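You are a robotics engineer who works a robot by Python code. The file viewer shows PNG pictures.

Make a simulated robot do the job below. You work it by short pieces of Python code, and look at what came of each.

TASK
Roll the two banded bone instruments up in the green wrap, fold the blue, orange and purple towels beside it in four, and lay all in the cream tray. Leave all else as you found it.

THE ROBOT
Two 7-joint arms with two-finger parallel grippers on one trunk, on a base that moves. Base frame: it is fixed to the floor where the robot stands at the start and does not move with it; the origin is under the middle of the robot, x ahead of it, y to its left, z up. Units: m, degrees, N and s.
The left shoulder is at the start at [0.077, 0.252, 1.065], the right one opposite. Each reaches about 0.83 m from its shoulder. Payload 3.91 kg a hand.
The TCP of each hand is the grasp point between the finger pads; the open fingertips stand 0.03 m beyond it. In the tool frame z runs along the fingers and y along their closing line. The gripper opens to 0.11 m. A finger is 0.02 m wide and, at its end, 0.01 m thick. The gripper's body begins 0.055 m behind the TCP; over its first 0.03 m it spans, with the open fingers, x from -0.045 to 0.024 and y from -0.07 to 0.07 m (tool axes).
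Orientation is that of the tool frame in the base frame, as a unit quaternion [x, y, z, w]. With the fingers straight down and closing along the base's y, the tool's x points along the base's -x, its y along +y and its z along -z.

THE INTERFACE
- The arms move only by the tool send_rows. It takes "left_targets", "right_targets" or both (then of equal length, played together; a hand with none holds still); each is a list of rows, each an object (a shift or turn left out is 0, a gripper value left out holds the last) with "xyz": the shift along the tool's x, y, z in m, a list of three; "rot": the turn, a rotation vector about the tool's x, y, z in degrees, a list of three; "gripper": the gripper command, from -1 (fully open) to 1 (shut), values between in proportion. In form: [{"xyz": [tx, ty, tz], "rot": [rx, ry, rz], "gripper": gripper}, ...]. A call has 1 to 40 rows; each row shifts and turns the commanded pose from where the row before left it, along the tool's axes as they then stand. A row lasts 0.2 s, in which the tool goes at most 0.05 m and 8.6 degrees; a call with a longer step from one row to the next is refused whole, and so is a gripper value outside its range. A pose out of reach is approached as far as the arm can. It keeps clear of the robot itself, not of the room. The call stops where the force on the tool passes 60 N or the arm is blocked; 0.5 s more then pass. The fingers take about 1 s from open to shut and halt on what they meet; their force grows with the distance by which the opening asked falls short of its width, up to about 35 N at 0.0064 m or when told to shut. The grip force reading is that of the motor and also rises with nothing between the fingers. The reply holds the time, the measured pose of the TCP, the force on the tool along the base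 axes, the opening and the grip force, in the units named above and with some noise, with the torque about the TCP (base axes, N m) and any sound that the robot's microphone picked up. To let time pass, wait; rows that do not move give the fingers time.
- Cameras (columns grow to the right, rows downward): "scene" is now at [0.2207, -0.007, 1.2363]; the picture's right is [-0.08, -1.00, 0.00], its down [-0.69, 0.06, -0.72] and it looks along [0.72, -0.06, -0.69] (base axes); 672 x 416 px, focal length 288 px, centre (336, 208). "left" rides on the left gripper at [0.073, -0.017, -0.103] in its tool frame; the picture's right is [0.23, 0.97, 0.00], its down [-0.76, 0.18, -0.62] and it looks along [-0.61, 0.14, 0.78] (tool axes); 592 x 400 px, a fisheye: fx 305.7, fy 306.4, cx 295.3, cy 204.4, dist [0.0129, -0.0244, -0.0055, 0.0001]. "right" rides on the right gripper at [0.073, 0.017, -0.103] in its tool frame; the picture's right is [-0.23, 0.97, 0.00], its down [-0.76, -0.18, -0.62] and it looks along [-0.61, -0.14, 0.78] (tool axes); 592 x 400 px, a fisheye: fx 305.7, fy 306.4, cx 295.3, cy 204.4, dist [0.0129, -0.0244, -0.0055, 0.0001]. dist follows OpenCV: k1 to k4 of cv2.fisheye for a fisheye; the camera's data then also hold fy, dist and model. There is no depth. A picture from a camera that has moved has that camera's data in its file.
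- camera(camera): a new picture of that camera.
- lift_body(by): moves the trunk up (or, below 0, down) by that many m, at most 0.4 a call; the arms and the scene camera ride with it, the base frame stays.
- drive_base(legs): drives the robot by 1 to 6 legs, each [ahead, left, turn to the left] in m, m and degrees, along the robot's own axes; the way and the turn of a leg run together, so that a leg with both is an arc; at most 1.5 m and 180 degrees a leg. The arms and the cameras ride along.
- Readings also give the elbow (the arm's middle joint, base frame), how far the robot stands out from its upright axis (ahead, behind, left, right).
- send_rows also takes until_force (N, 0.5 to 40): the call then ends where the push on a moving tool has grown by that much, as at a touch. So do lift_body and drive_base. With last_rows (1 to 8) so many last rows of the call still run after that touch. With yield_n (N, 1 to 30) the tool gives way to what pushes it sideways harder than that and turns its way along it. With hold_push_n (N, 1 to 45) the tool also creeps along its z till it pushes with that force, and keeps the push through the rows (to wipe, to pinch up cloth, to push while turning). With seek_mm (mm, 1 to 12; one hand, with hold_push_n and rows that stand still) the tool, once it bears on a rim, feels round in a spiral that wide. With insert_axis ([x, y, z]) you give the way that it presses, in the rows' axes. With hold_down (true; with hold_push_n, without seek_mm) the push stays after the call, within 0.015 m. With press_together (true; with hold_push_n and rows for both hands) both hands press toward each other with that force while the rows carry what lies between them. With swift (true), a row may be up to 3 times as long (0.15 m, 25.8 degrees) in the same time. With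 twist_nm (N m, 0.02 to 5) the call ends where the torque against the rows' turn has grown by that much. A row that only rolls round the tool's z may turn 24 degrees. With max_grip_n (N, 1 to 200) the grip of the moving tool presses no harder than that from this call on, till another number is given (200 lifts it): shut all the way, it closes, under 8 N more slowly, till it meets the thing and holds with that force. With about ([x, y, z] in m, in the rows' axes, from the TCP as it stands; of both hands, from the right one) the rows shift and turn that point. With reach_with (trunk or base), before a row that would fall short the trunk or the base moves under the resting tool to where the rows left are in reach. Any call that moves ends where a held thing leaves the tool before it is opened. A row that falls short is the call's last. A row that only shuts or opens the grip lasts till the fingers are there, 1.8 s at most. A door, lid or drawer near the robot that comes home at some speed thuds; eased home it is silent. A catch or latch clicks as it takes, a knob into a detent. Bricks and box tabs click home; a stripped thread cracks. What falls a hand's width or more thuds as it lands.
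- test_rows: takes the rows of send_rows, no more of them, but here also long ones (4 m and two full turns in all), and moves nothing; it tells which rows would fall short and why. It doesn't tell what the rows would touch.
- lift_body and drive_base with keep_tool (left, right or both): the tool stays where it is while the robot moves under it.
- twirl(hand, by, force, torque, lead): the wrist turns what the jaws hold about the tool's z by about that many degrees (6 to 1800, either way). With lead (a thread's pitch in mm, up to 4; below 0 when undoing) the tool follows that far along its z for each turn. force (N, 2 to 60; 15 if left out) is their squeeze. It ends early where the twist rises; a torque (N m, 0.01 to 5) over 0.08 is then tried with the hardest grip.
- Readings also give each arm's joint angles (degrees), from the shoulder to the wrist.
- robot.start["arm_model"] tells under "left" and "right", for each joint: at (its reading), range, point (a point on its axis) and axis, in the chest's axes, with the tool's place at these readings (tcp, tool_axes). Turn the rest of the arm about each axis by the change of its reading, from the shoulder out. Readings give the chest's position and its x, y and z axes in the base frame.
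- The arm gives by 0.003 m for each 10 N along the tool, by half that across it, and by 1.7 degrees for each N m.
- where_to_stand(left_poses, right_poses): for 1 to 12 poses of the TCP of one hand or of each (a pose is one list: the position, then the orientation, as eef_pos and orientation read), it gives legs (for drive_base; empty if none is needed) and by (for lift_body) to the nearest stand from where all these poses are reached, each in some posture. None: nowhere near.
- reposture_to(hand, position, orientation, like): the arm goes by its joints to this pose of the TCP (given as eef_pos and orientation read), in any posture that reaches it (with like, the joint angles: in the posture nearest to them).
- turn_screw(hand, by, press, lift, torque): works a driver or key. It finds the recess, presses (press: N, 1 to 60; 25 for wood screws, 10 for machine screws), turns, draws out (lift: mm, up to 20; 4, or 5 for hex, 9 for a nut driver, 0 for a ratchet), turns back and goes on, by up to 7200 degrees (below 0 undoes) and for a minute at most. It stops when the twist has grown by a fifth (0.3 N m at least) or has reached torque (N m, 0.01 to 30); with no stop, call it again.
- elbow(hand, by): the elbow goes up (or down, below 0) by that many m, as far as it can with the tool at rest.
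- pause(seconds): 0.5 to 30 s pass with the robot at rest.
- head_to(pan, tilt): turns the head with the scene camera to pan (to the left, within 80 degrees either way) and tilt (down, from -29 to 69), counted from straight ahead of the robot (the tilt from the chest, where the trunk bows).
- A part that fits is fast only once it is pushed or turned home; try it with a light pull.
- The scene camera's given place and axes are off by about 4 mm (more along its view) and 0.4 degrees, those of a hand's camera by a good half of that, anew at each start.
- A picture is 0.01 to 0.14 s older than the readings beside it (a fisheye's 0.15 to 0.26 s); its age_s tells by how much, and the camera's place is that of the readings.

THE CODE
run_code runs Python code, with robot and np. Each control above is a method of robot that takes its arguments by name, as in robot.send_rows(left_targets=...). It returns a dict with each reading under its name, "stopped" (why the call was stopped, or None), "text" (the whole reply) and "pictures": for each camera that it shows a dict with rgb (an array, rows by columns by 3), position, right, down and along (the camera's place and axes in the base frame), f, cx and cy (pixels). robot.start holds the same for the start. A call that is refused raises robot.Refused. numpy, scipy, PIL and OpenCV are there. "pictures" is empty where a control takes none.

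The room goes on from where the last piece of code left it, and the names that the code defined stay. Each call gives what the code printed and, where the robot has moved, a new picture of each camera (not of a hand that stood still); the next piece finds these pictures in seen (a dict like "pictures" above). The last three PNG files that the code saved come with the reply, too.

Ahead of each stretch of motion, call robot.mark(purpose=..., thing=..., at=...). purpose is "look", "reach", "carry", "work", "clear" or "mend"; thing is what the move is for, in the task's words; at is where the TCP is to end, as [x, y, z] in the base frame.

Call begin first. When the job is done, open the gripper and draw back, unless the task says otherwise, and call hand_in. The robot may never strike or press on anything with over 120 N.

Request:
begin()

```text
The code runs in /workdir/runs/start0.
clock: 0.0
left_eef_pos: [0.4205, 0.0904, 1.0706]
left_orientation: [0.003, 1.0, -0.002, -0.001]
left_ft_force: [0.0, 0.0, 0.0]
left_torque: [0.0, 0.0, 0.0]
left_opening: 0.1099
left_finger_force: 0.1
left_joint angles: [148.2, 28.8, -85.9, 107.5, 117.3, -98.3, 81.2]
left_elbow: [0.35, 0.3859, 1.202]
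right_eef_pos: [0.3338, -0.1517, 1.06]
right_orientation: [0.004, 1.0, -0.003, 0.002]
right_ft_force: [0.0, 0.0, 0.0]
right_torque: [0.0, 0.0, 0.0]
right_opening: 0.1099
right_finger_force: 0.0
right_joint angles: [150.1, 42.1, -81.4, 128.6, -56.6, 97.8, -89.3]
right_elbow: [0.3101, -0.453, 1.1942]
trunk travel left (down, up): [-0.328, 0.187]
robot x, y, heading: [-0.0009, 0.0005, -0.1]
stands out: [0.47, 0.31, 0.45, 0.52]
chest position: [0.0596, -0.0001, 1.0755]
chest axes: [[0.8472, 0.0, -0.5313], [0.0, 1.0, 0.0], [0.5313, 0.0, 0.8472]]
head pan, tilt: [-4.8, 44.0]
at 0 s; pictures: scene, right, left
```

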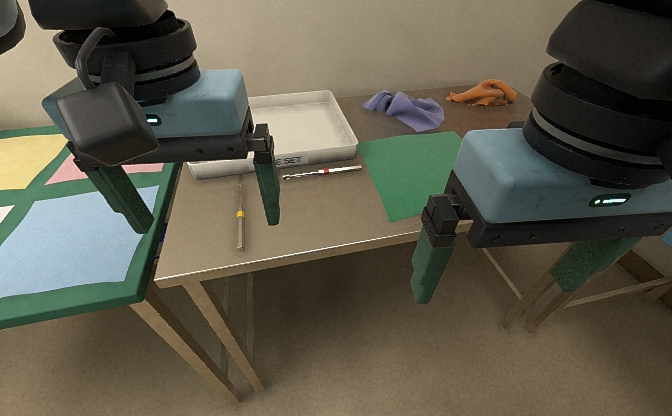

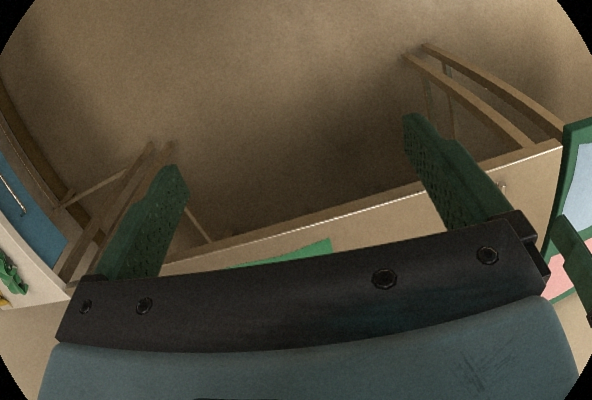

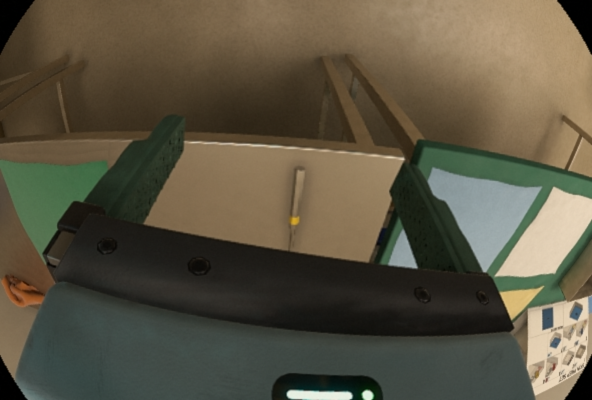

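```python
from PIL import Image
import json
print(robot.start.keys())
for k,v in robot.start.items():
    if k not in('pictures','text'): print(k, v)
for n,p in robot.start['pictures'].items():
    print(n,{k:v for k,v in p.items() if k!='rgb'})
def up(img,name,s=2,box=None):
    im=Image.fromarray(img)
    if box: im=im.crop(box)
    im=im.resize((int(im.width*s),int(im.height*s)),Image.LANCZOS); im.save(name)
P=robot.start['pictures']
up(P['scene']['rgb'],'s0.png',2.5)
up(P['left']['rgb'],'l0.png',2.5)
up(P['right']['rgb'],'r0.png',2.5)
```

```text
dict_keys(['stopped', 'text', 'clock', 'left_eef_pos', 'left_orientation', 'left_ft_force', 'left_torque', 'left_opening', 'left_finger_force', 'left_joint angles', 'left_elbow', 'right_eef_pos', 'right_orientation', 'right_ft_force', 'right_torque', 'right_opening', 'right_finger_force', 'right_joint angles', 'right_elbow', 'trunk travel left (down, up)', 'robot x, y, heading', 'stands out', 'chest position', 'chest axes', 'head pan, tilt', 'pictures', 'arm_model'])
stopped None
clock 0.0
left_eef_pos [0.4205, 0.0904, 1.0706]
left_orientation [0.003, 1.0, -0.002, -0.001]
left_ft_force [0.0, 0.0, 0.0]
left_torque [0.0, 0.0, 0.0]
left_opening 0.1099
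left_finger_force 0.1
left_joint angles [148.2, 28.8, -85.9, 107.5, 117.3, -98.3, 81.2]
left_elbow [0.35, 0.3859, 1.202]
right_eef_pos [0.3338, -0.1517, 1.06]
right_orientation [0.004, 1.0, -0.003, 0.002]
right_ft_force [0.0, 0.0, 0.0]
right_torque [0.0, 0.0, 0.0]
right_opening 0.1099
right_finger_force 0.0
right_joint angles [150.1, 42.1, -81.4, 128.6, -56.6, 97.8, -89.3]
right_elbow [0.3101, -0.453, 1.1942]
trunk travel left (down, up) [-0.328, 0.187]
robot x, y, heading [-0.0009, 0.0005, -0.1]
stands out [0.47, 0.31, 0.45, 0.52]
chest position [0.0596, -0.0001, 1.0755]
chest axes [[0.8472, 0.0, -0.5313], [0.0, 1.0, 0.0], [0.5313, 0.0, 0.8472]]
head pan, tilt [-4.8, 44.0]
arm_model {'left': {'at': [148.22, 28.78, -85.86, 107.46, 117.29, -98.29, 81.19], 'range': [[-66.0, 170.0], [-23.0, 147.0], [-147.0, 147.0], [2.0, 144.0], [-164.0, 164.0], [-115.0, 115.0], [-172.0, 172.0]], 'point': [[0.02, 0.182, 0.0], [0.02, 0.252, 0.0], [0.0661, 0.3001, 0.0744], [0.1793, 0.386, 0.2614], [0.1986, 0.2957, 0.3066], [0.2078, 0.0914, 0.3488], [0.237, 0.0911, 0.3021]], 'axis': [[0.0, -1.0, 0.0], [-0.8501, 0.0, 0.5266], [-0.4615, -0.4815, -0.7451], [0.8662, -0.0633, -0.4957], [-0.0442, 0.9784, -0.2021], [-0.8395, -0.146, -0.5233], [-0.5295, 0.0039, 0.8483]], 'slides': [False, False, False, False, False, False, False], 'tcp': [0.3085, 0.0906, 0.1876], 'tool_axes': [[-0.8483, 0.0073, -0.5295], [0.0083, 1.0, 0.0005], [0.5295, -0.0039, -0.8483]]}, 'right': {'at': [150.05, 42.07, -81.39, 128.59, -56.64, 97.83, -89.26], 'range': [[-66.0, 170.0], [-23.0, 147.0], [-147.0, 147.0], [2.0, 144.0], [-164.0, 164.0], [-115.0, 115.0], [-172.0, 172.0]], 'point': [[0.02, -0.182, 0.0], [0.02, -0.252, 0.0], [0.057, -0.3189, 0.0642], [0.1494, -0.453, 0.2335], [0.1545, -0.3574, 0.2712], [0.139, -0.1503, 0.2933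], [0.1684, -0.1507, 0.2468]], 'axis': [[0.0, -1.0, 0.0], [0.8665, 0.0, -0.4992], [0.3706, -0.67, 0.6433], [-0.9068, -0.1112, 0.4066], [-0.0741, 0.9916, 0.1058], [-0.8453, -0.0062, -0.5343], [0.5343, -0.0073, -0.8453]], 'slides': [False, False, False, False, False, False, False], 'tcp': [0.2406, -0.1517, 0.1327], 'tool_axes': [[-0.8452, 0.0067, -0.5343], [0.0095, 1.0, -0.0026], [0.5343, -0.0073, -0.8453]]}}
scene {'position': array([ 0.2207, -0.007 ,  1.2363]), 'right': array([-0.0841, -0.9965,  0.    ]), 'down': array([-0.6919,  0.0584, -0.7196]), 'along': array([ 0.717 , -0.0605, -0.6944]), 'f': 288.5, 'cx': 336.0, 'cy': 208.0, 'age_s': 0.087}
right {'position': array([ 0.2609, -0.133 ,  1.1626]), 'right': array([ 0.2324,  0.9726, -0.0067]), 'down': array([ 0.7594, -0.1772,  0.626 ]), 'along': array([ 0.6077, -0.1505, -0.7798]), 'f': 305.7, 'cx': 295.3, 'cy': 204.4, 'fy': 306.4, 'dist': array([ 0.0129, -0.0244, -0.0055,  0.0001]), 'model': 'fisheye', 'age_s': 0.203}
left {'position': array([0.3468, 0.0754, 1.1739]), 'right': array([-0.2213,  0.9752, -0.003 ]), 'down': array([0.7651, 0.1756, 0.6196]), 'along': array([ 0.6048,  0.1348, -0.7849]), 'f': 305.7, 'cx': 295.3, 'cy': 204.4, 'fy': 306.4, 'dist': array([ 0.0129, -0.0244, -0.0055,  0.0001]), 'model': 'fisheye', 'age_s': 0.24}
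at 0 s; pictures: s0.png, l0.png, r0.png
```

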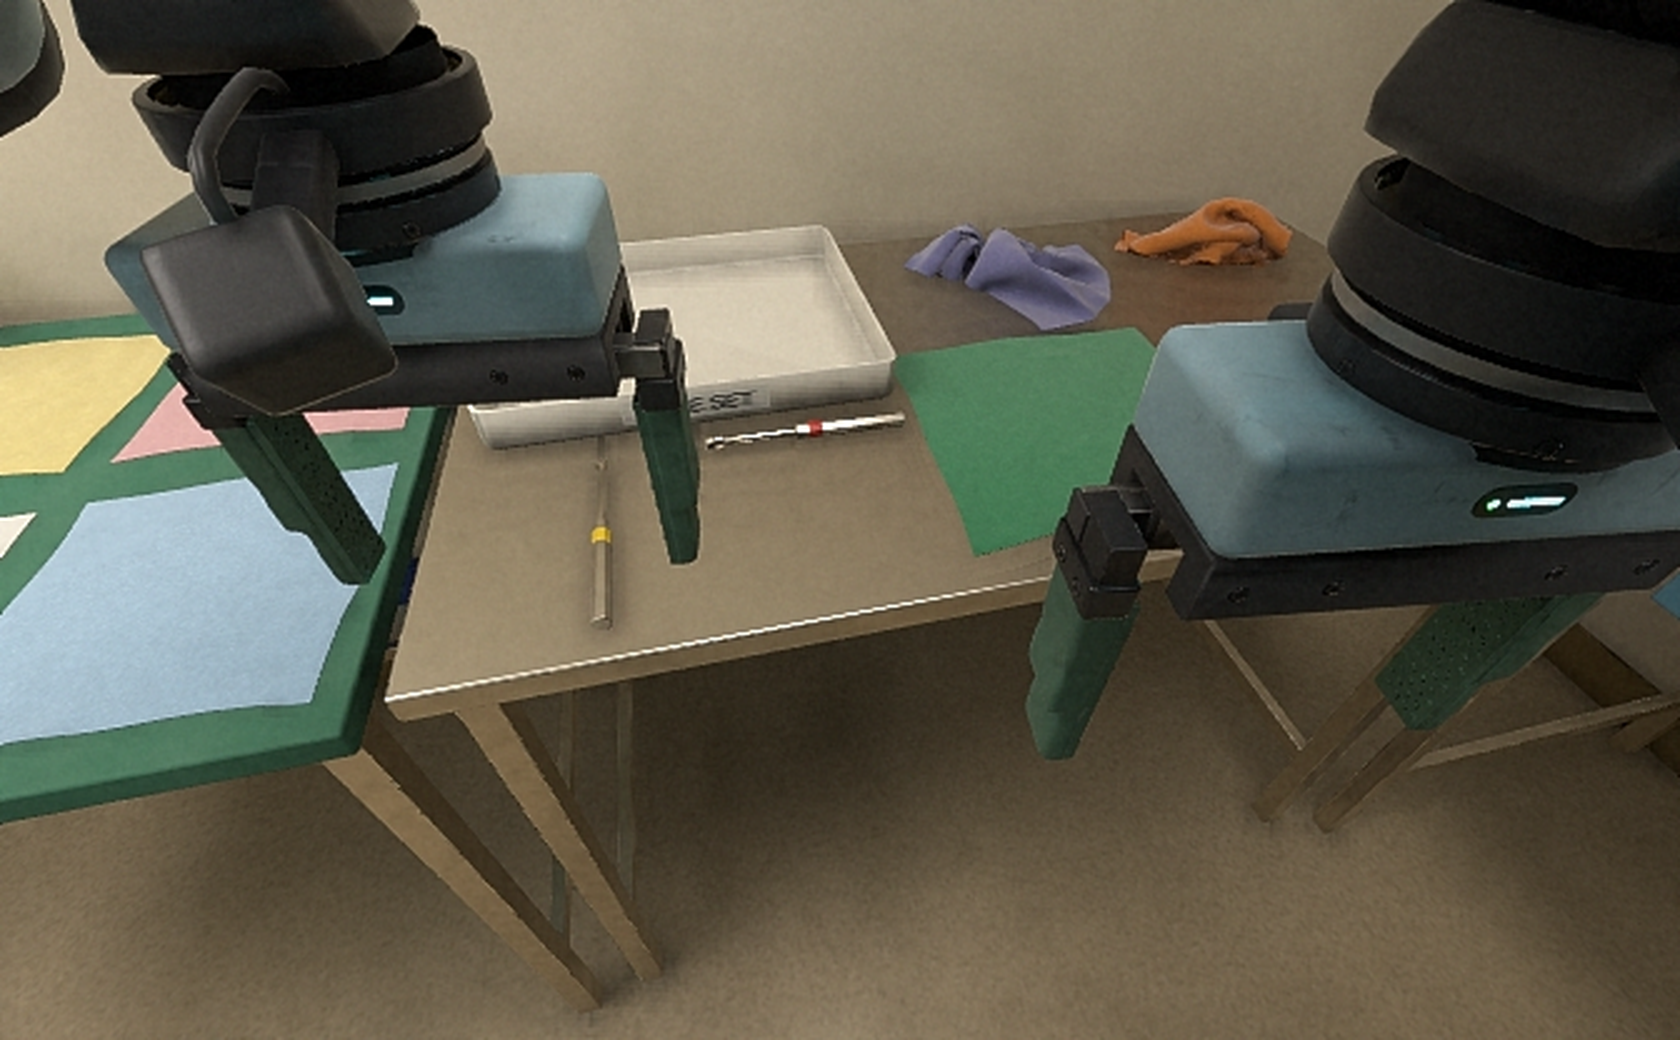

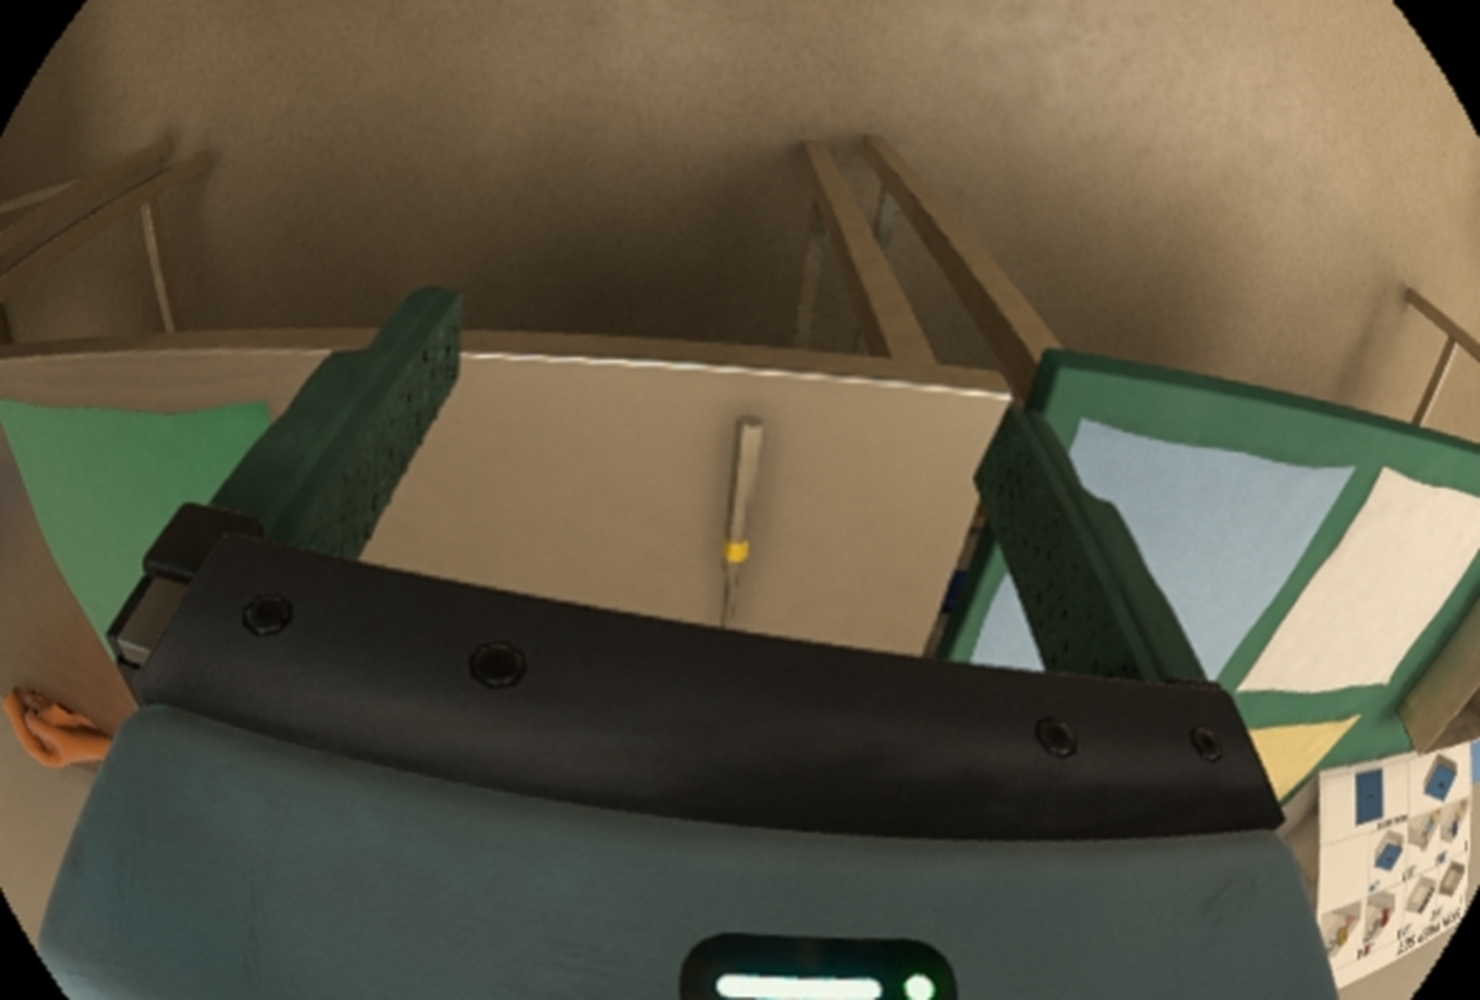

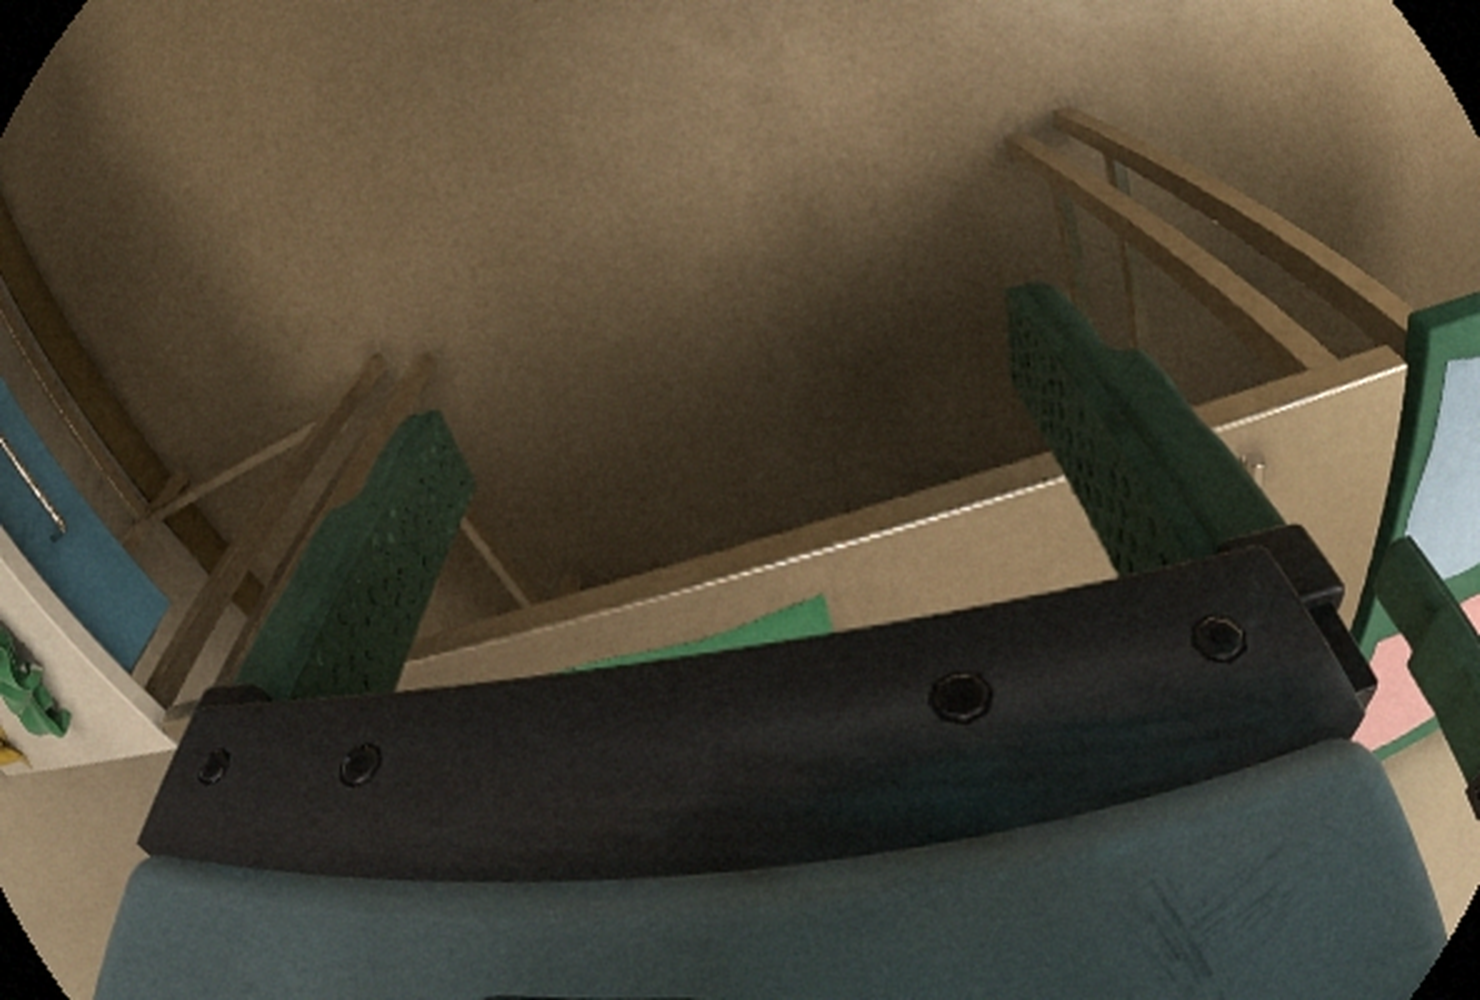

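```python
robot.mark(purpose="look", thing="towels and tables", at=[0.42,0.09,1.07])
r=robot.head_to(pan=45,tilt=25)
print(r['text'])
sL=r['pictures'].get('scene') or robot.camera(camera='scene')['pictures']['scene']
up(sL['rgb'],'a.png',2.5)
```

```text
clock: 1.6
left_eef_pos: [0.4205, 0.0904, 1.0706]
left_orientation: [0.003, 1.0, -0.002, -0.001]
left_ft_force: [0.0, 0.0, 0.0]
left_torque: [0.0, 0.0, 0.0]
left_opening: 0.1099
left_finger_force: 0.0
left_joint angles: [148.2, 28.8, -85.9, 107.5, 117.3, -98.3, 81.2]
left_elbow: [0.35, 0.3859, 1.202]
right_eef_pos: [0.3338, -0.1517, 1.0601]
right_orientation: [0.004, 1.0, -0.003, 0.002]
right_ft_force: [-0.3, 0.1, -0.1]
right_torque: [-0.01, -0.04, 0.0]
right_opening: 0.1099
right_finger_force: 0.0
right_joint angles: [150.1, 42.1, -81.4, 128.6, -56.6, 97.8, -89.3]
right_elbow: [0.3101, -0.453, 1.1942]
trunk travel left (down, up): [-0.328, 0.187]
robot x, y, heading: [-0.0009, 0.0005, -0.1]
stands out: [0.47, 0.31, 0.45, 0.52]
chest position: [0.0596, -0.0001, 1.0755]
chest axes: [[0.8472, 0.0, -0.5313], [0.0, 1.0, 0.0], [0.5313, 0.0, 0.8472]]
head pan, tilt: [44.9, 25.1]
at 2 s; pictures: scene, a.png
```

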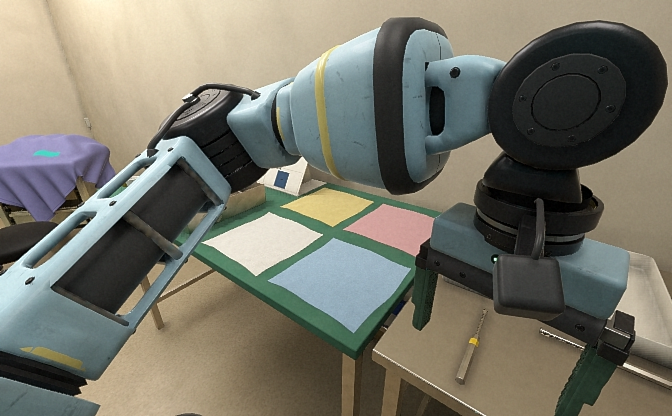

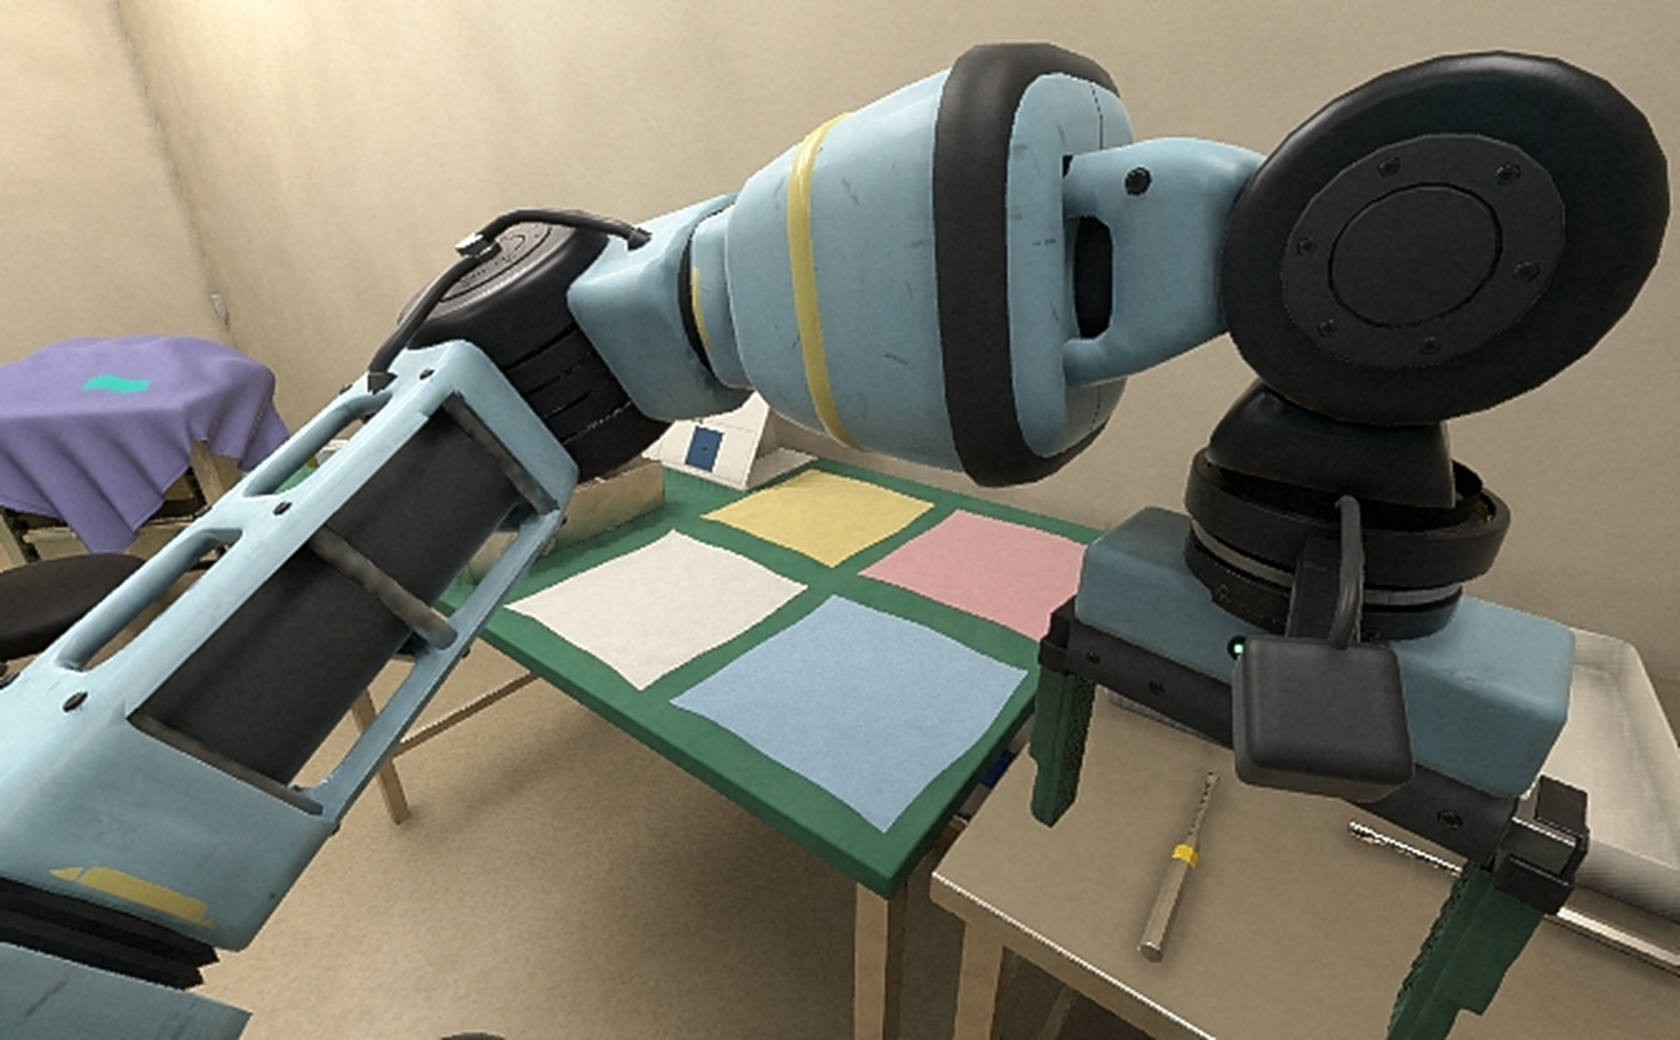

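```python
r=robot.head_to(pan=-35,tilt=35)
sR=robot.camera(camera='scene')['pictures']['scene']
up(sR['rgb'],'a.png',2.5)
print({k:v for k,v in sR.items() if k!='rgb'})
print({k:v for k,v in sL.items() if k!='rgb'})
```

```text
{'position': array([ 0.2111, -0.051 ,  1.2499]), 'right': array([-0.5722, -0.8201,  0.    ]), 'down': array([-0.47  ,  0.3279, -0.8195]), 'along': array([ 0.6721, -0.4689, -0.573 ]), 'f': 288.5, 'cx': 336.0, 'cy': 208.0, 'age_s': 0.091}
{'position': array([0.204 , 0.0658, 1.2656]), 'right': array([ 0.7063, -0.7079,  0.    ]), 'down': array([-0.3003, -0.2996, -0.9056]), 'along': array([ 0.6411,  0.6396, -0.4241]), 'f': 288.5, 'cx': 336.0, 'cy': 208.0, 'age_s': 0.098}
at 4 s; pictures: scene, a.png
```

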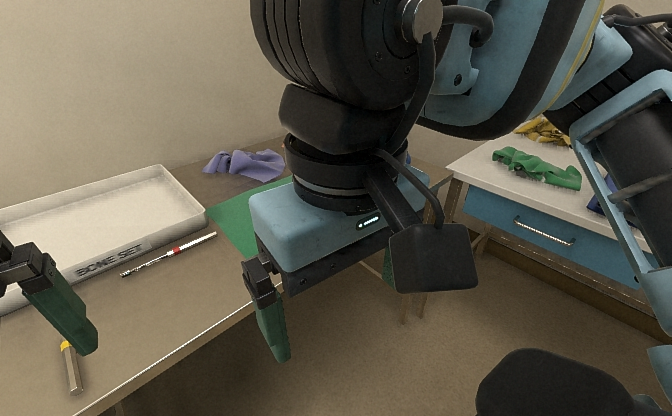

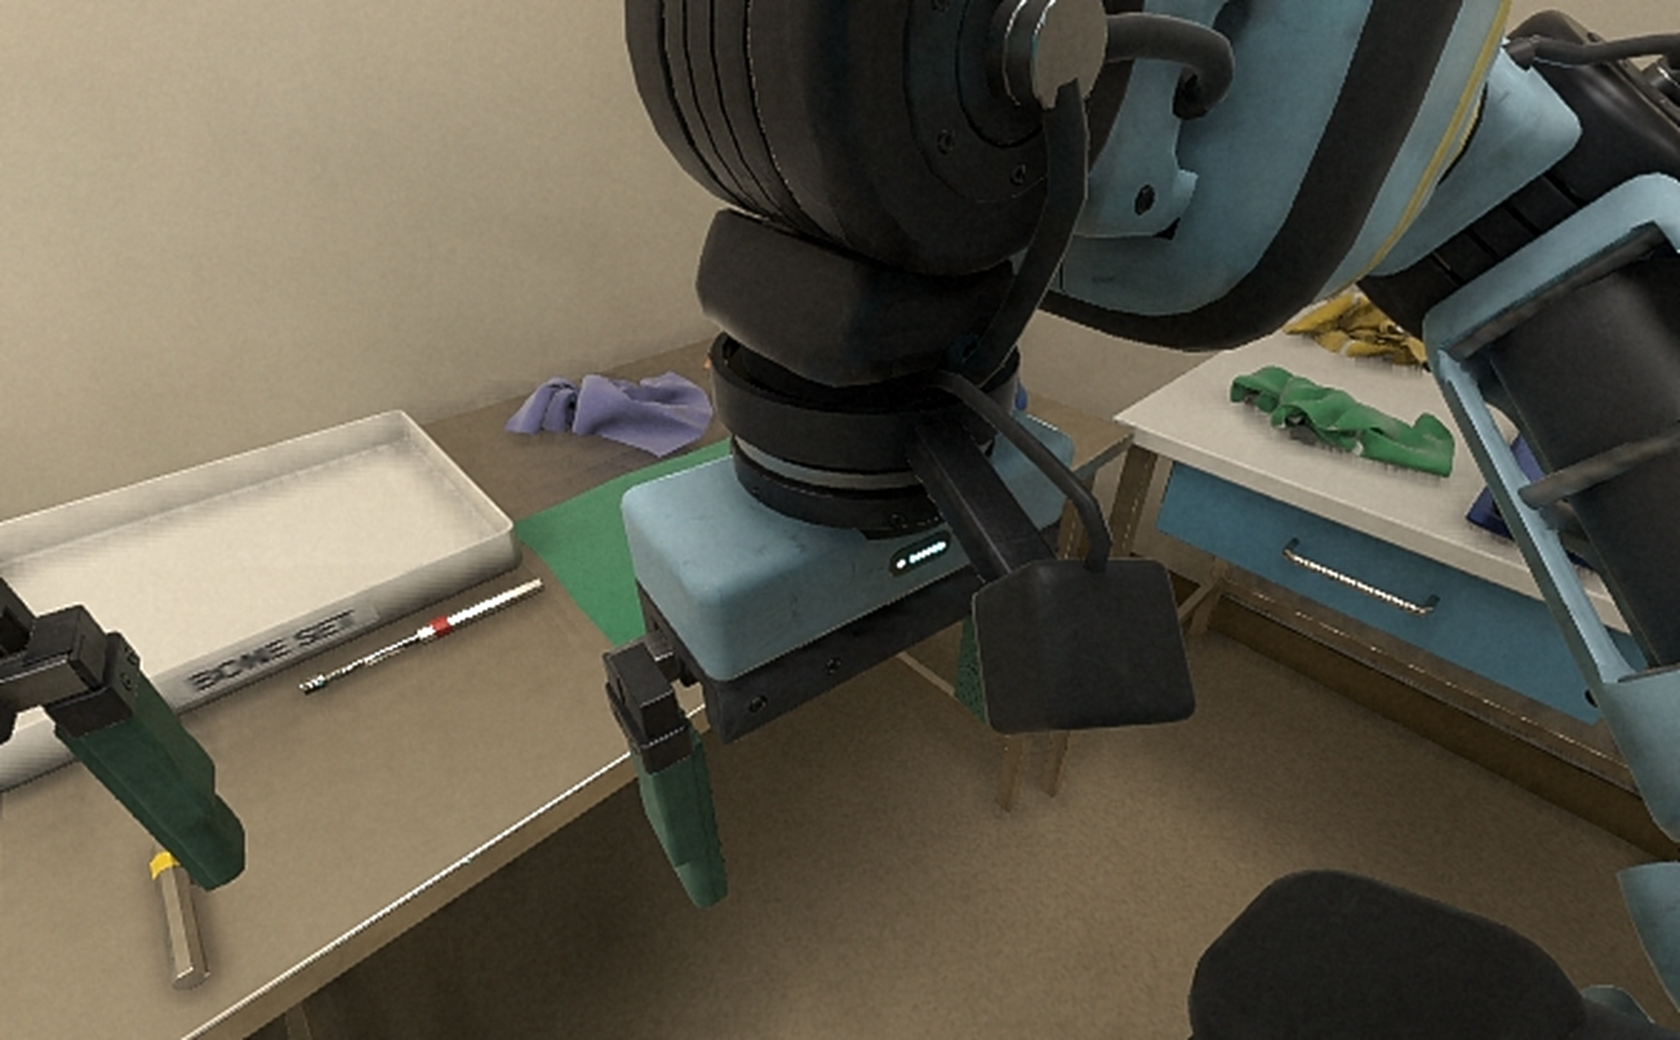

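```python
import cv2
from scipy.spatial.transform import Rotation as Rot
def ray(p,u,v):
    if p.get('model')=='fisheye':
        K=np.array([[p['f'],0,p['cx']],[0,p['fy'],p['cy']],[0,0,1]])
        xd=(u-p['cx'])/p['f']; yd=(v-p['cy'])/p['fy']
        rd=np.hypot(xd,yd); k=p['dist']; th=rd
        for _ in range(20):
            f=th*(1+k[0]*th**2+k[1]*th**4+k[2]*th**6+k[3]*th**8)-rd
            df=1+3*k[0]*th**2+5*k[1]*th**4+7*k[2]*th**6+9*k[3]*th**8
            th-=f/df
        s=np.sin(th)/max(rd,1e-9)
        d=np.array([xd*s,yd*s,np.cos(th)])
    else:
        d=np.array([(u-p['cx'])/p['f'],(v-p['cy'])/p['f'],1.0])
    w=d[0]*np.array(p['right'])+d[1]*np.array(p['down'])+d[2]*np.array(p['along'])
    return np.array(p['position']), w/np.linalg.norm(w)
def proj(p,X):
    X=np.atleast_2d(np.array(X,float))-np.array(p['position'])
    x=X@np.array(p['right']);y=X@np.array(p['down']);z=X@np.array(p['along'])
    if p.get('model')=='fisheye':
        r=np.hypot(x,y); th=np.arctan2(r,z); k=p['dist']
        td=th*(1+k[0]*th**2+k[1]*th**4+k[2]*th**6+k[3]*th**8)
        s=td/np.maximum(r,1e-9)
        out=np.stack([p['cx']+p['f']*x*s,p['cy']+p['fy']*y*s],1)
        out[th>1.35]=-1e4
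        return out
    out=np.stack([p['cx']+p['f']*x/z,p['cy']+p['f']*y/z],1)
    out[z<=0]=-1e4
    return out
def onz(p,u,v,z):
    o,d=ray(p,u,v); return o+d*(z-o[2])/d[2]
def tri(*obs):
    A=np.zeros((3,3));b=np.zeros(3);R=[]
    for p,u,v in obs:
        o,d=ray(p,u,v);M=np.eye(3)-np.outer(d,d);A+=M;b+=M@o;R.append((o,M))
    X=np.linalg.solve(A,b)
    return X.round(4),[round(float(np.linalg.norm(M@(X-o))),4) for o,M in R]
s0=P['scene'];l0=P['left'];r0=P['right']
k=2.5
def q(p,u,v,k=2.5): return (p,u/k-0.5+0.5/k*0+0.0,v/k-0.5)
print('yellow band',tri(q(s0,601,535),q(l0,736,551),q(sL,1185,854),q(sR,163,863)))
print('corner',tri(q(s0,387,697),q(l0,1011,397),q(sL,932,873),q(r0,1405,366)))
print('handle end',tri(q(s0,601,622),q(l0,750,424),q(sL,1151,954),q(sR,190,980)))
print('wrap corner',tri(q(s0,975,555),q(l0,268,403),q(r0,824,595)))
print('red',tri(q(s0,815,428),q(sR,440,626)))
```

```text
yellow band (array([0.6282, 0.143 , 0.8427]), [0.0016, 0.0067, 0.0057, 0.001])
corner (array([0.5186, 0.2798, 0.8014]), [0.0035, 0.0053, 0.0033, 0.0023])
handle end (array([0.5478, 0.1316, 0.8347]), [0.0025, 0.006, 0.0047, 0.0009])
wrap corner (array([ 0.6016, -0.1557,  0.8219]), [0.0103, 0.0041, 0.0067])
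red (array([ 0.7878, -0.0292,  0.8161]), [0.0008, 0.0008])
at 4 s; pictures: none, as the robot has not moved
```

```python
from PIL import ImageDraw
def ortho(p,z,xr,yr,res=0.001,name=None,grid=0.05,marks=()):
    xs=np.arange(xr[1],xr[0],-res); ys=np.arange(yr[1],yr[0],-res)
    Xg,Yg=np.meshgrid(xs,ys,indexing='ij')
    uv=proj(p,np.stack([Xg.ravel(),Yg.ravel(),np.full(Xg.size,z)],1)).astype(np.float32)
    img=cv2.remap(p['rgb'],uv[:,0].reshape(Xg.shape),uv[:,1].reshape(Xg.shape),cv2.INTER_CUBIC)
    im=Image.fromarray(img)
    if name:
        d=ImageDraw.Draw(im,'RGBA')
        if grid:
            for x in np.arange(np.ceil(xr[0]/grid)*grid,xr[1],grid):
                r_=(xr[1]-x)/res; d.line([(0,r_),(im.width,r_)],fill=(255,255,255,70)); d.text((2,r_-10),f"{x:.2f}",fill=(255,255,0,255))
            for y in np.arange(np.ceil(yr[0]/grid)*grid,yr[1],grid):
                c=(yr[1]-y)/res; d.line([(c,0),(c,im.height)],fill=(255,255,255,70)); d.text((c+2,2),f"{y:.2f}",fill=(255,255,0,255))
        for m in marks:
            c=(yr[1]-m[1])/res; r_=(xr[1]-m[0])/res
            d.ellipse([c-4,r_-4,c+4,r_+4],outline=(255,0,0,255))
        im.save(name)
    return img
ortho(s0,0.82,(0.35,1.3),(-1.0,0.5),0.001,'a.png',0.1)
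ortho(sR,0.82,(0.35,1.3),(-1.0,0.5),0.001,'b.png',0.1);
```

```text
at 4 s; pictures: a.png, b.png
```

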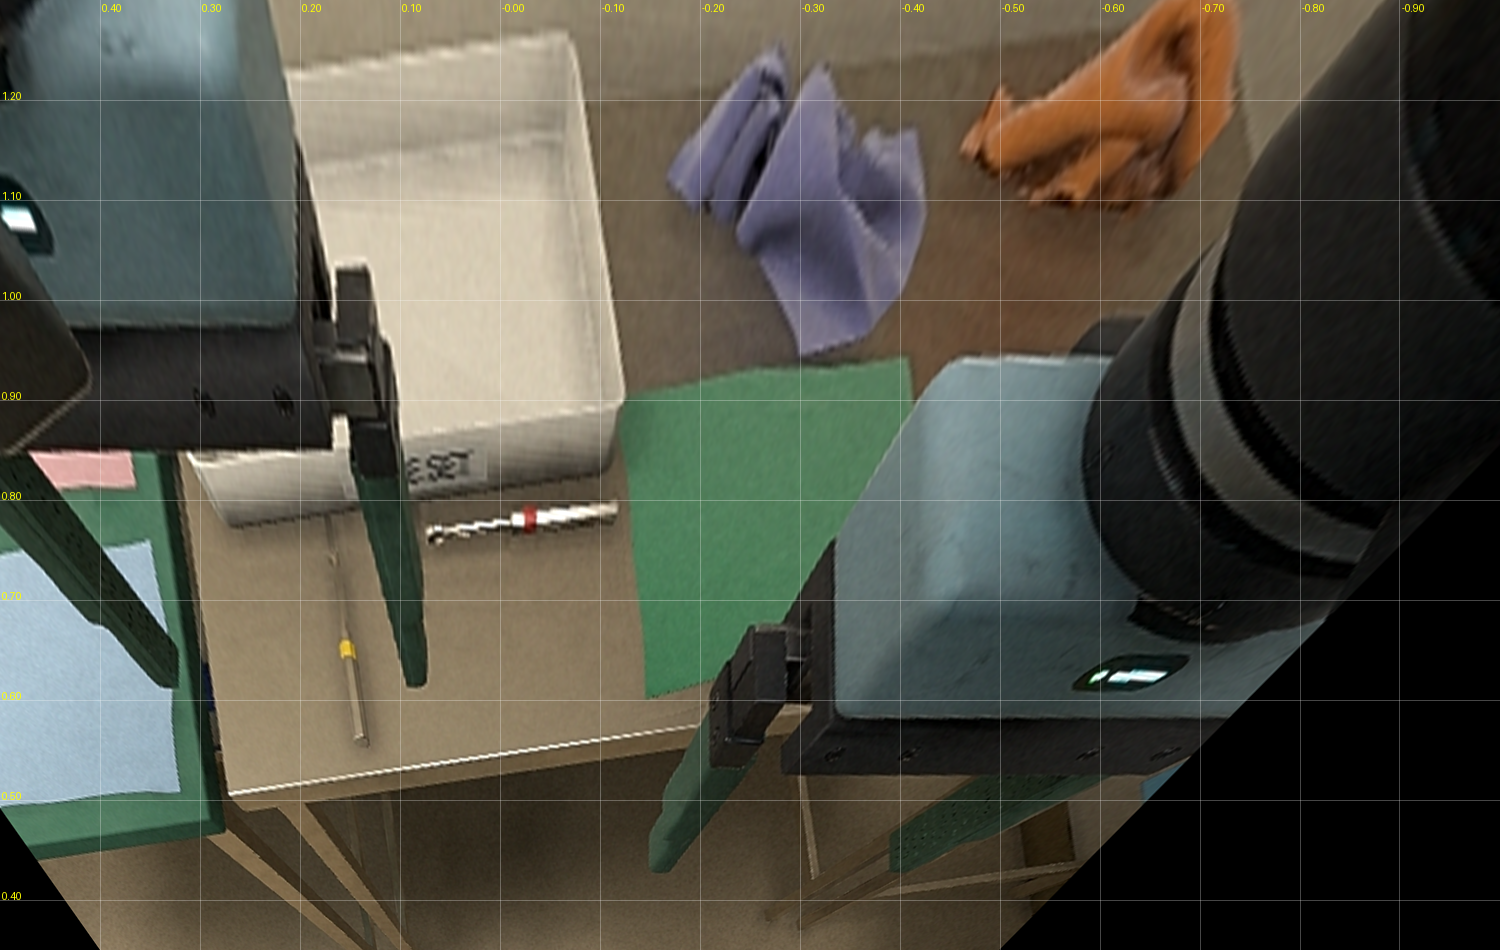

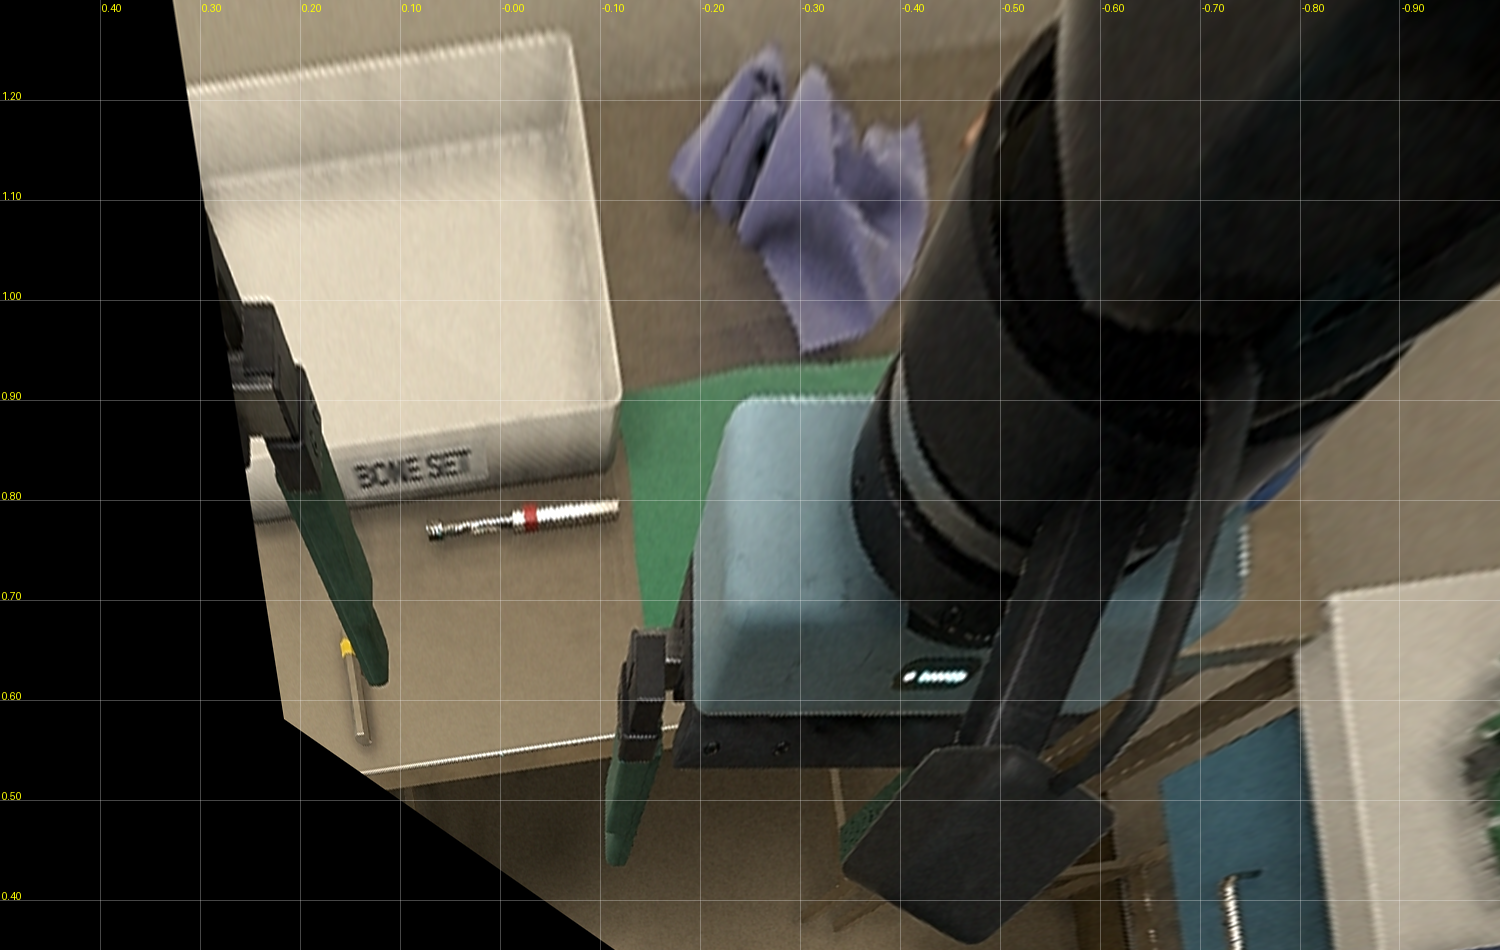

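```python
r=robot.head_to(pan=0,tilt=62)
sD=robot.camera(camera='scene')['pictures']['scene']
up(sD['rgb'],'a.png',2)
print({k:v for k,v in sD.items() if k!='rgb'})
for v in (300,350,400,415): print(v,onz(sD,336,v,0.0).round(3),onz(sD,336,v,0.3).round(3))
```

```text
{'position': array([ 0.2058, -0.0039,  1.2158]), 'right': array([-0.0574, -0.9984,  0.    ]), 'down': array([-0.8598,  0.0494, -0.5082]), 'along': array([ 0.5074, -0.0292, -0.8612]), 'f': 288.5, 'cx': 336.0, 'cy': 208.0, 'age_s': 0.093}
300 [ 0.483 -0.02   0.   ] [ 0.415 -0.016  0.3  ]
350 [ 0.298 -0.009  0.   ] [ 0.275 -0.008  0.3  ]
400 [ 0.14 -0.    0.  ] [ 0.156 -0.001  0.3  ]
415 [0.097 0.002 0.   ] [0.124 0.001 0.3  ]
at 5 s; pictures: scene, a.png
```

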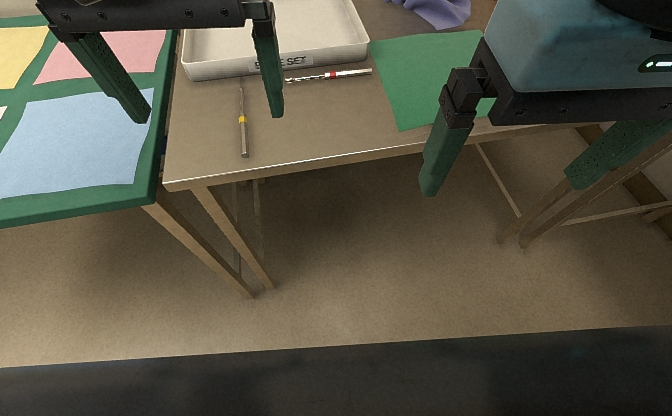

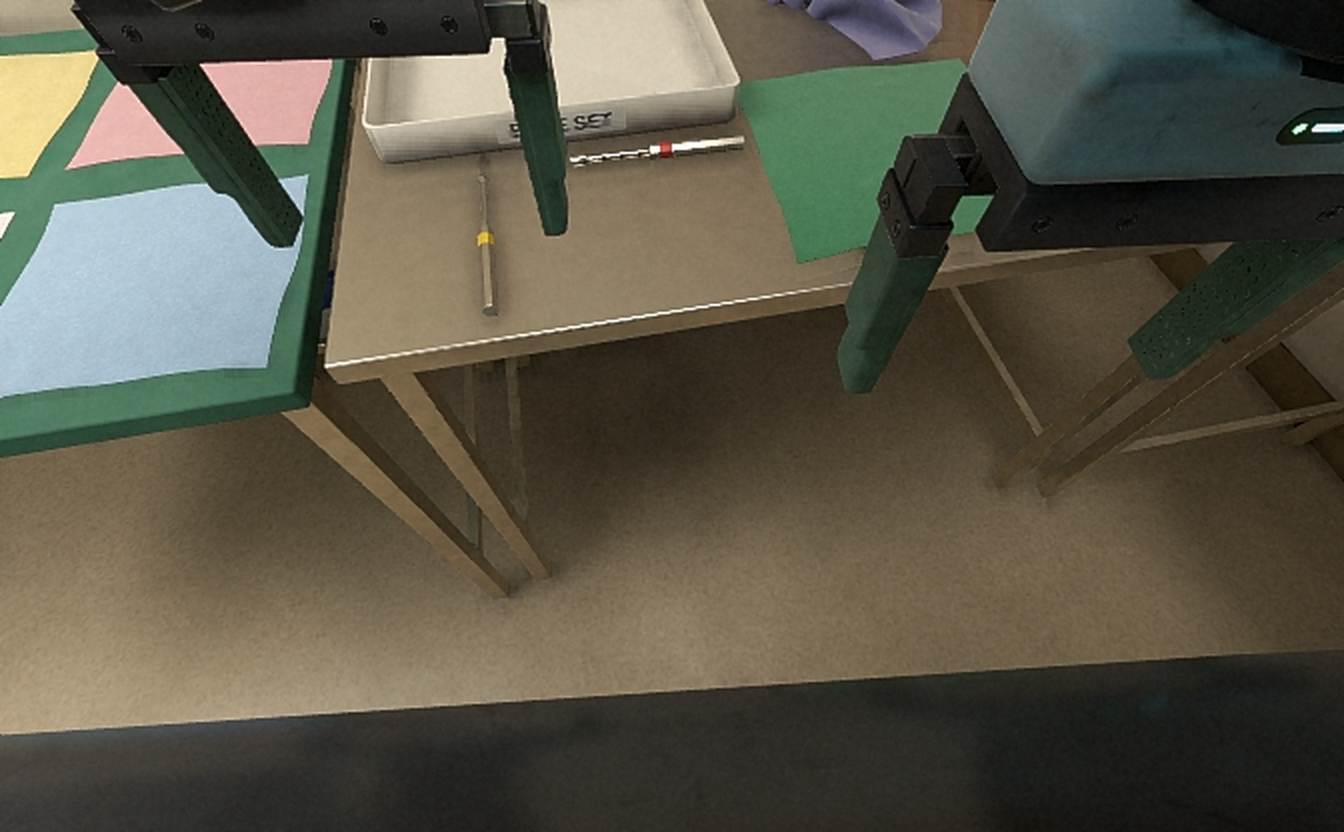

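```python
from scipy.interpolate import PchipInterpolator, CubicSpline
from scipy.spatial.transform import Slerp
ST={'r':robot.start}
def upd(r):
    ST['r']=r; return r
def pose(h):
    r=ST['r']; return np.array(r[h+'_eef_pos'],float), Rot.from_quat(r[h+'_orientation'])
def brief(r):
    s=f"t={r['clock']} stop={r['stopped']}"
    for h in('left','right'):
        if h+'_eef_pos' in r:
            s+=f"\n {h}: p={r[h+'_eef_pos']} F={r[h+'_ft_force']} open={r[h+'_opening']} ff={r[h+'_finger_force']} q={r[h+'_joint angles']}"
    extra=[l for l in r['text'].split('\n') if not l.startswith(('left_','right_','clock','trunk travel','robot x','stands out','chest','head pan'))]
    print(s+('\n '+' | '.join(extra) if extra else ''))
def cam(n): 
    return robot.camera(camera=n)['pictures'][n]
robot.mark(purpose="reach", thing="stand at the table by the green wrap", at=[0.68,-0.15,1.22])
r=upd(robot.lift_body(by=0.15)); print(r['text'])
r=upd(robot.drive_base(legs=[[0.252,-0.318,8.5]])); print(r['text'])
```

```text
clock: 7.3
left_eef_pos: [0.4224, 0.0905, 1.2186]
left_orientation: [0.004, 1.0, -0.003, -0.002]
left_ft_force: [0.0, -0.1, 0.3]
left_torque: [-0.01, -0.01, 0.0]
left_opening: 0.1099
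left_finger_force: 0.1
left_joint angles: [115.2, 24.2, -69.4, 99.3, 103.7, -112.1, 79.1]
left_elbow: [0.3421, 0.3628, 1.285]
right_eef_pos: [0.3355, -0.1516, 1.2081]
right_orientation: [0.004, 1.0, -0.004, 0.002]
right_ft_force: [-0.1, 0.1, 0.1]
right_torque: [-0.01, -0.02, 0.0]
right_opening: 0.1099
right_finger_force: 0.0
right_joint angles: [110.1, 35.8, -60.3, 122.1, -68.6, 115.2, -87.6]
right_elbow: [0.3159, -0.425, 1.2599]
trunk travel left (down, up): [-0.478, 0.037]
robot x, y, heading: [-0.0009, 0.0005, -0.1]
stands out: [0.47, 0.28, 0.44, 0.5]
chest position: [0.0143, -0.0, 1.2288]
chest axes: [[0.9622, 0.0, -0.2722], [0.0, 1.0, 0.0], [0.2722, 0.0, 0.9622]]
head pan, tilt: [-3.3, 59.5]
clock: 11.1
left_eef_pos: [0.6738, -0.1542, 1.2201]
left_orientation: [-0.065, 0.998, -0.003, -0.001]
left_ft_force: [-0.1, -0.2, 0.2]
left_torque: [0.02, -0.01, -0.01]
left_opening: 0.1099
left_finger_force: 0.0
left_joint angles: [115.4, 24.2, -69.4, 99.4, 103.8, -112.1, 79.1]
left_elbow: [0.5579, 0.1049, 1.2869]
right_eef_pos: [0.6207, -0.4058, 1.2098]
right_orientation: [-0.064, 0.998, -0.004, 0.003]
right_ft_force: [0.2, 0.0, -0.1]
right_torque: [0.01, 0.03, 0.0]
right_opening: 0.1099
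right_finger_force: 0.0
right_joint angles: [110.3, 35.7, -60.3, 122.2, -68.4, 115.2, -87.4]
right_elbow: [0.64, -0.6789, 1.261]
trunk travel left (down, up): [-0.477, 0.037]
robot x, y, heading: [0.2667, -0.2994, 7.7]
stands out: [0.47, 0.28, 0.44, 0.5]
chest position: [0.2821, -0.2995, 1.2288]
chest axes: [[0.9534, 0.1313, -0.2715], [-0.1363, 0.9907, 0.0003], [0.269, 0.0367, 0.9624]]
head pan, tilt: [-3.3, 59.5]
at 11 s; pictures: scene, right, left
```

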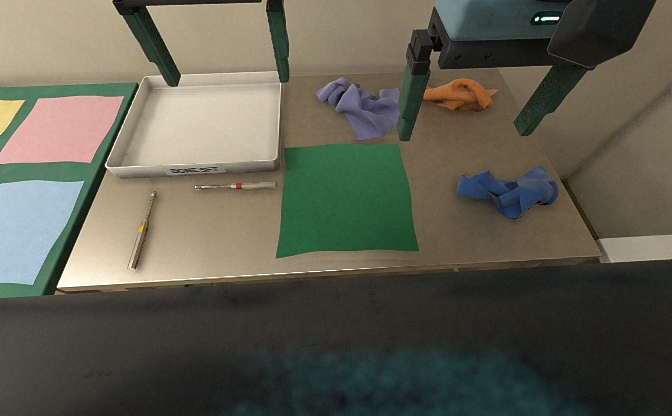

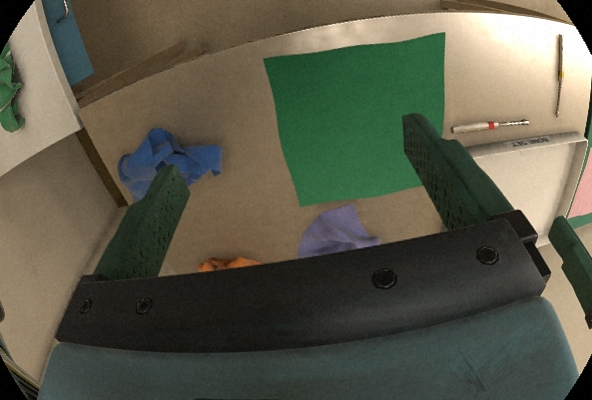

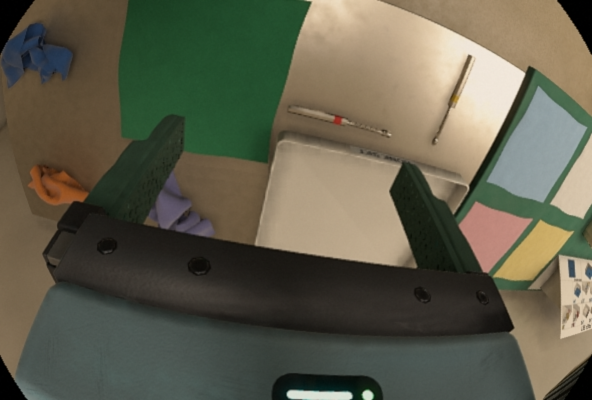

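```python
def camavg(n,k=4):
    ps=[cam(n) for _ in range(k)]
    p=dict(ps[-1]); p['rgb']=np.mean([x['rgb'].astype(float) for x in ps],0).round().astype(np.uint8); return p
s1=camavg('scene');l1=camavg('left');r1=camavg('right')
print({k:v for k,v in s1.items() if k!='rgb'})
up(s1['rgb'],'a.png',3,(30,50,630,310)); up(l1['rgb'],'b.png',3,(0,0,592,280)); up(r1['rgb'],'c.png',3,(0,0,592,280))
```

```text
{'position': array([ 0.395, -0.288,  1.387]), 'right': array([ 7.920e-02, -9.969e-01, -3.000e-04]), 'down': array([-0.8587, -0.0681, -0.5079]), 'along': array([ 0.5063,  0.0405, -0.8614]), 'f': 288.5, 'cx': 336.0, 'cy': 208.0, 'age_s': 0.07}
at 11 s; pictures: a.png, b.png, c.png
```

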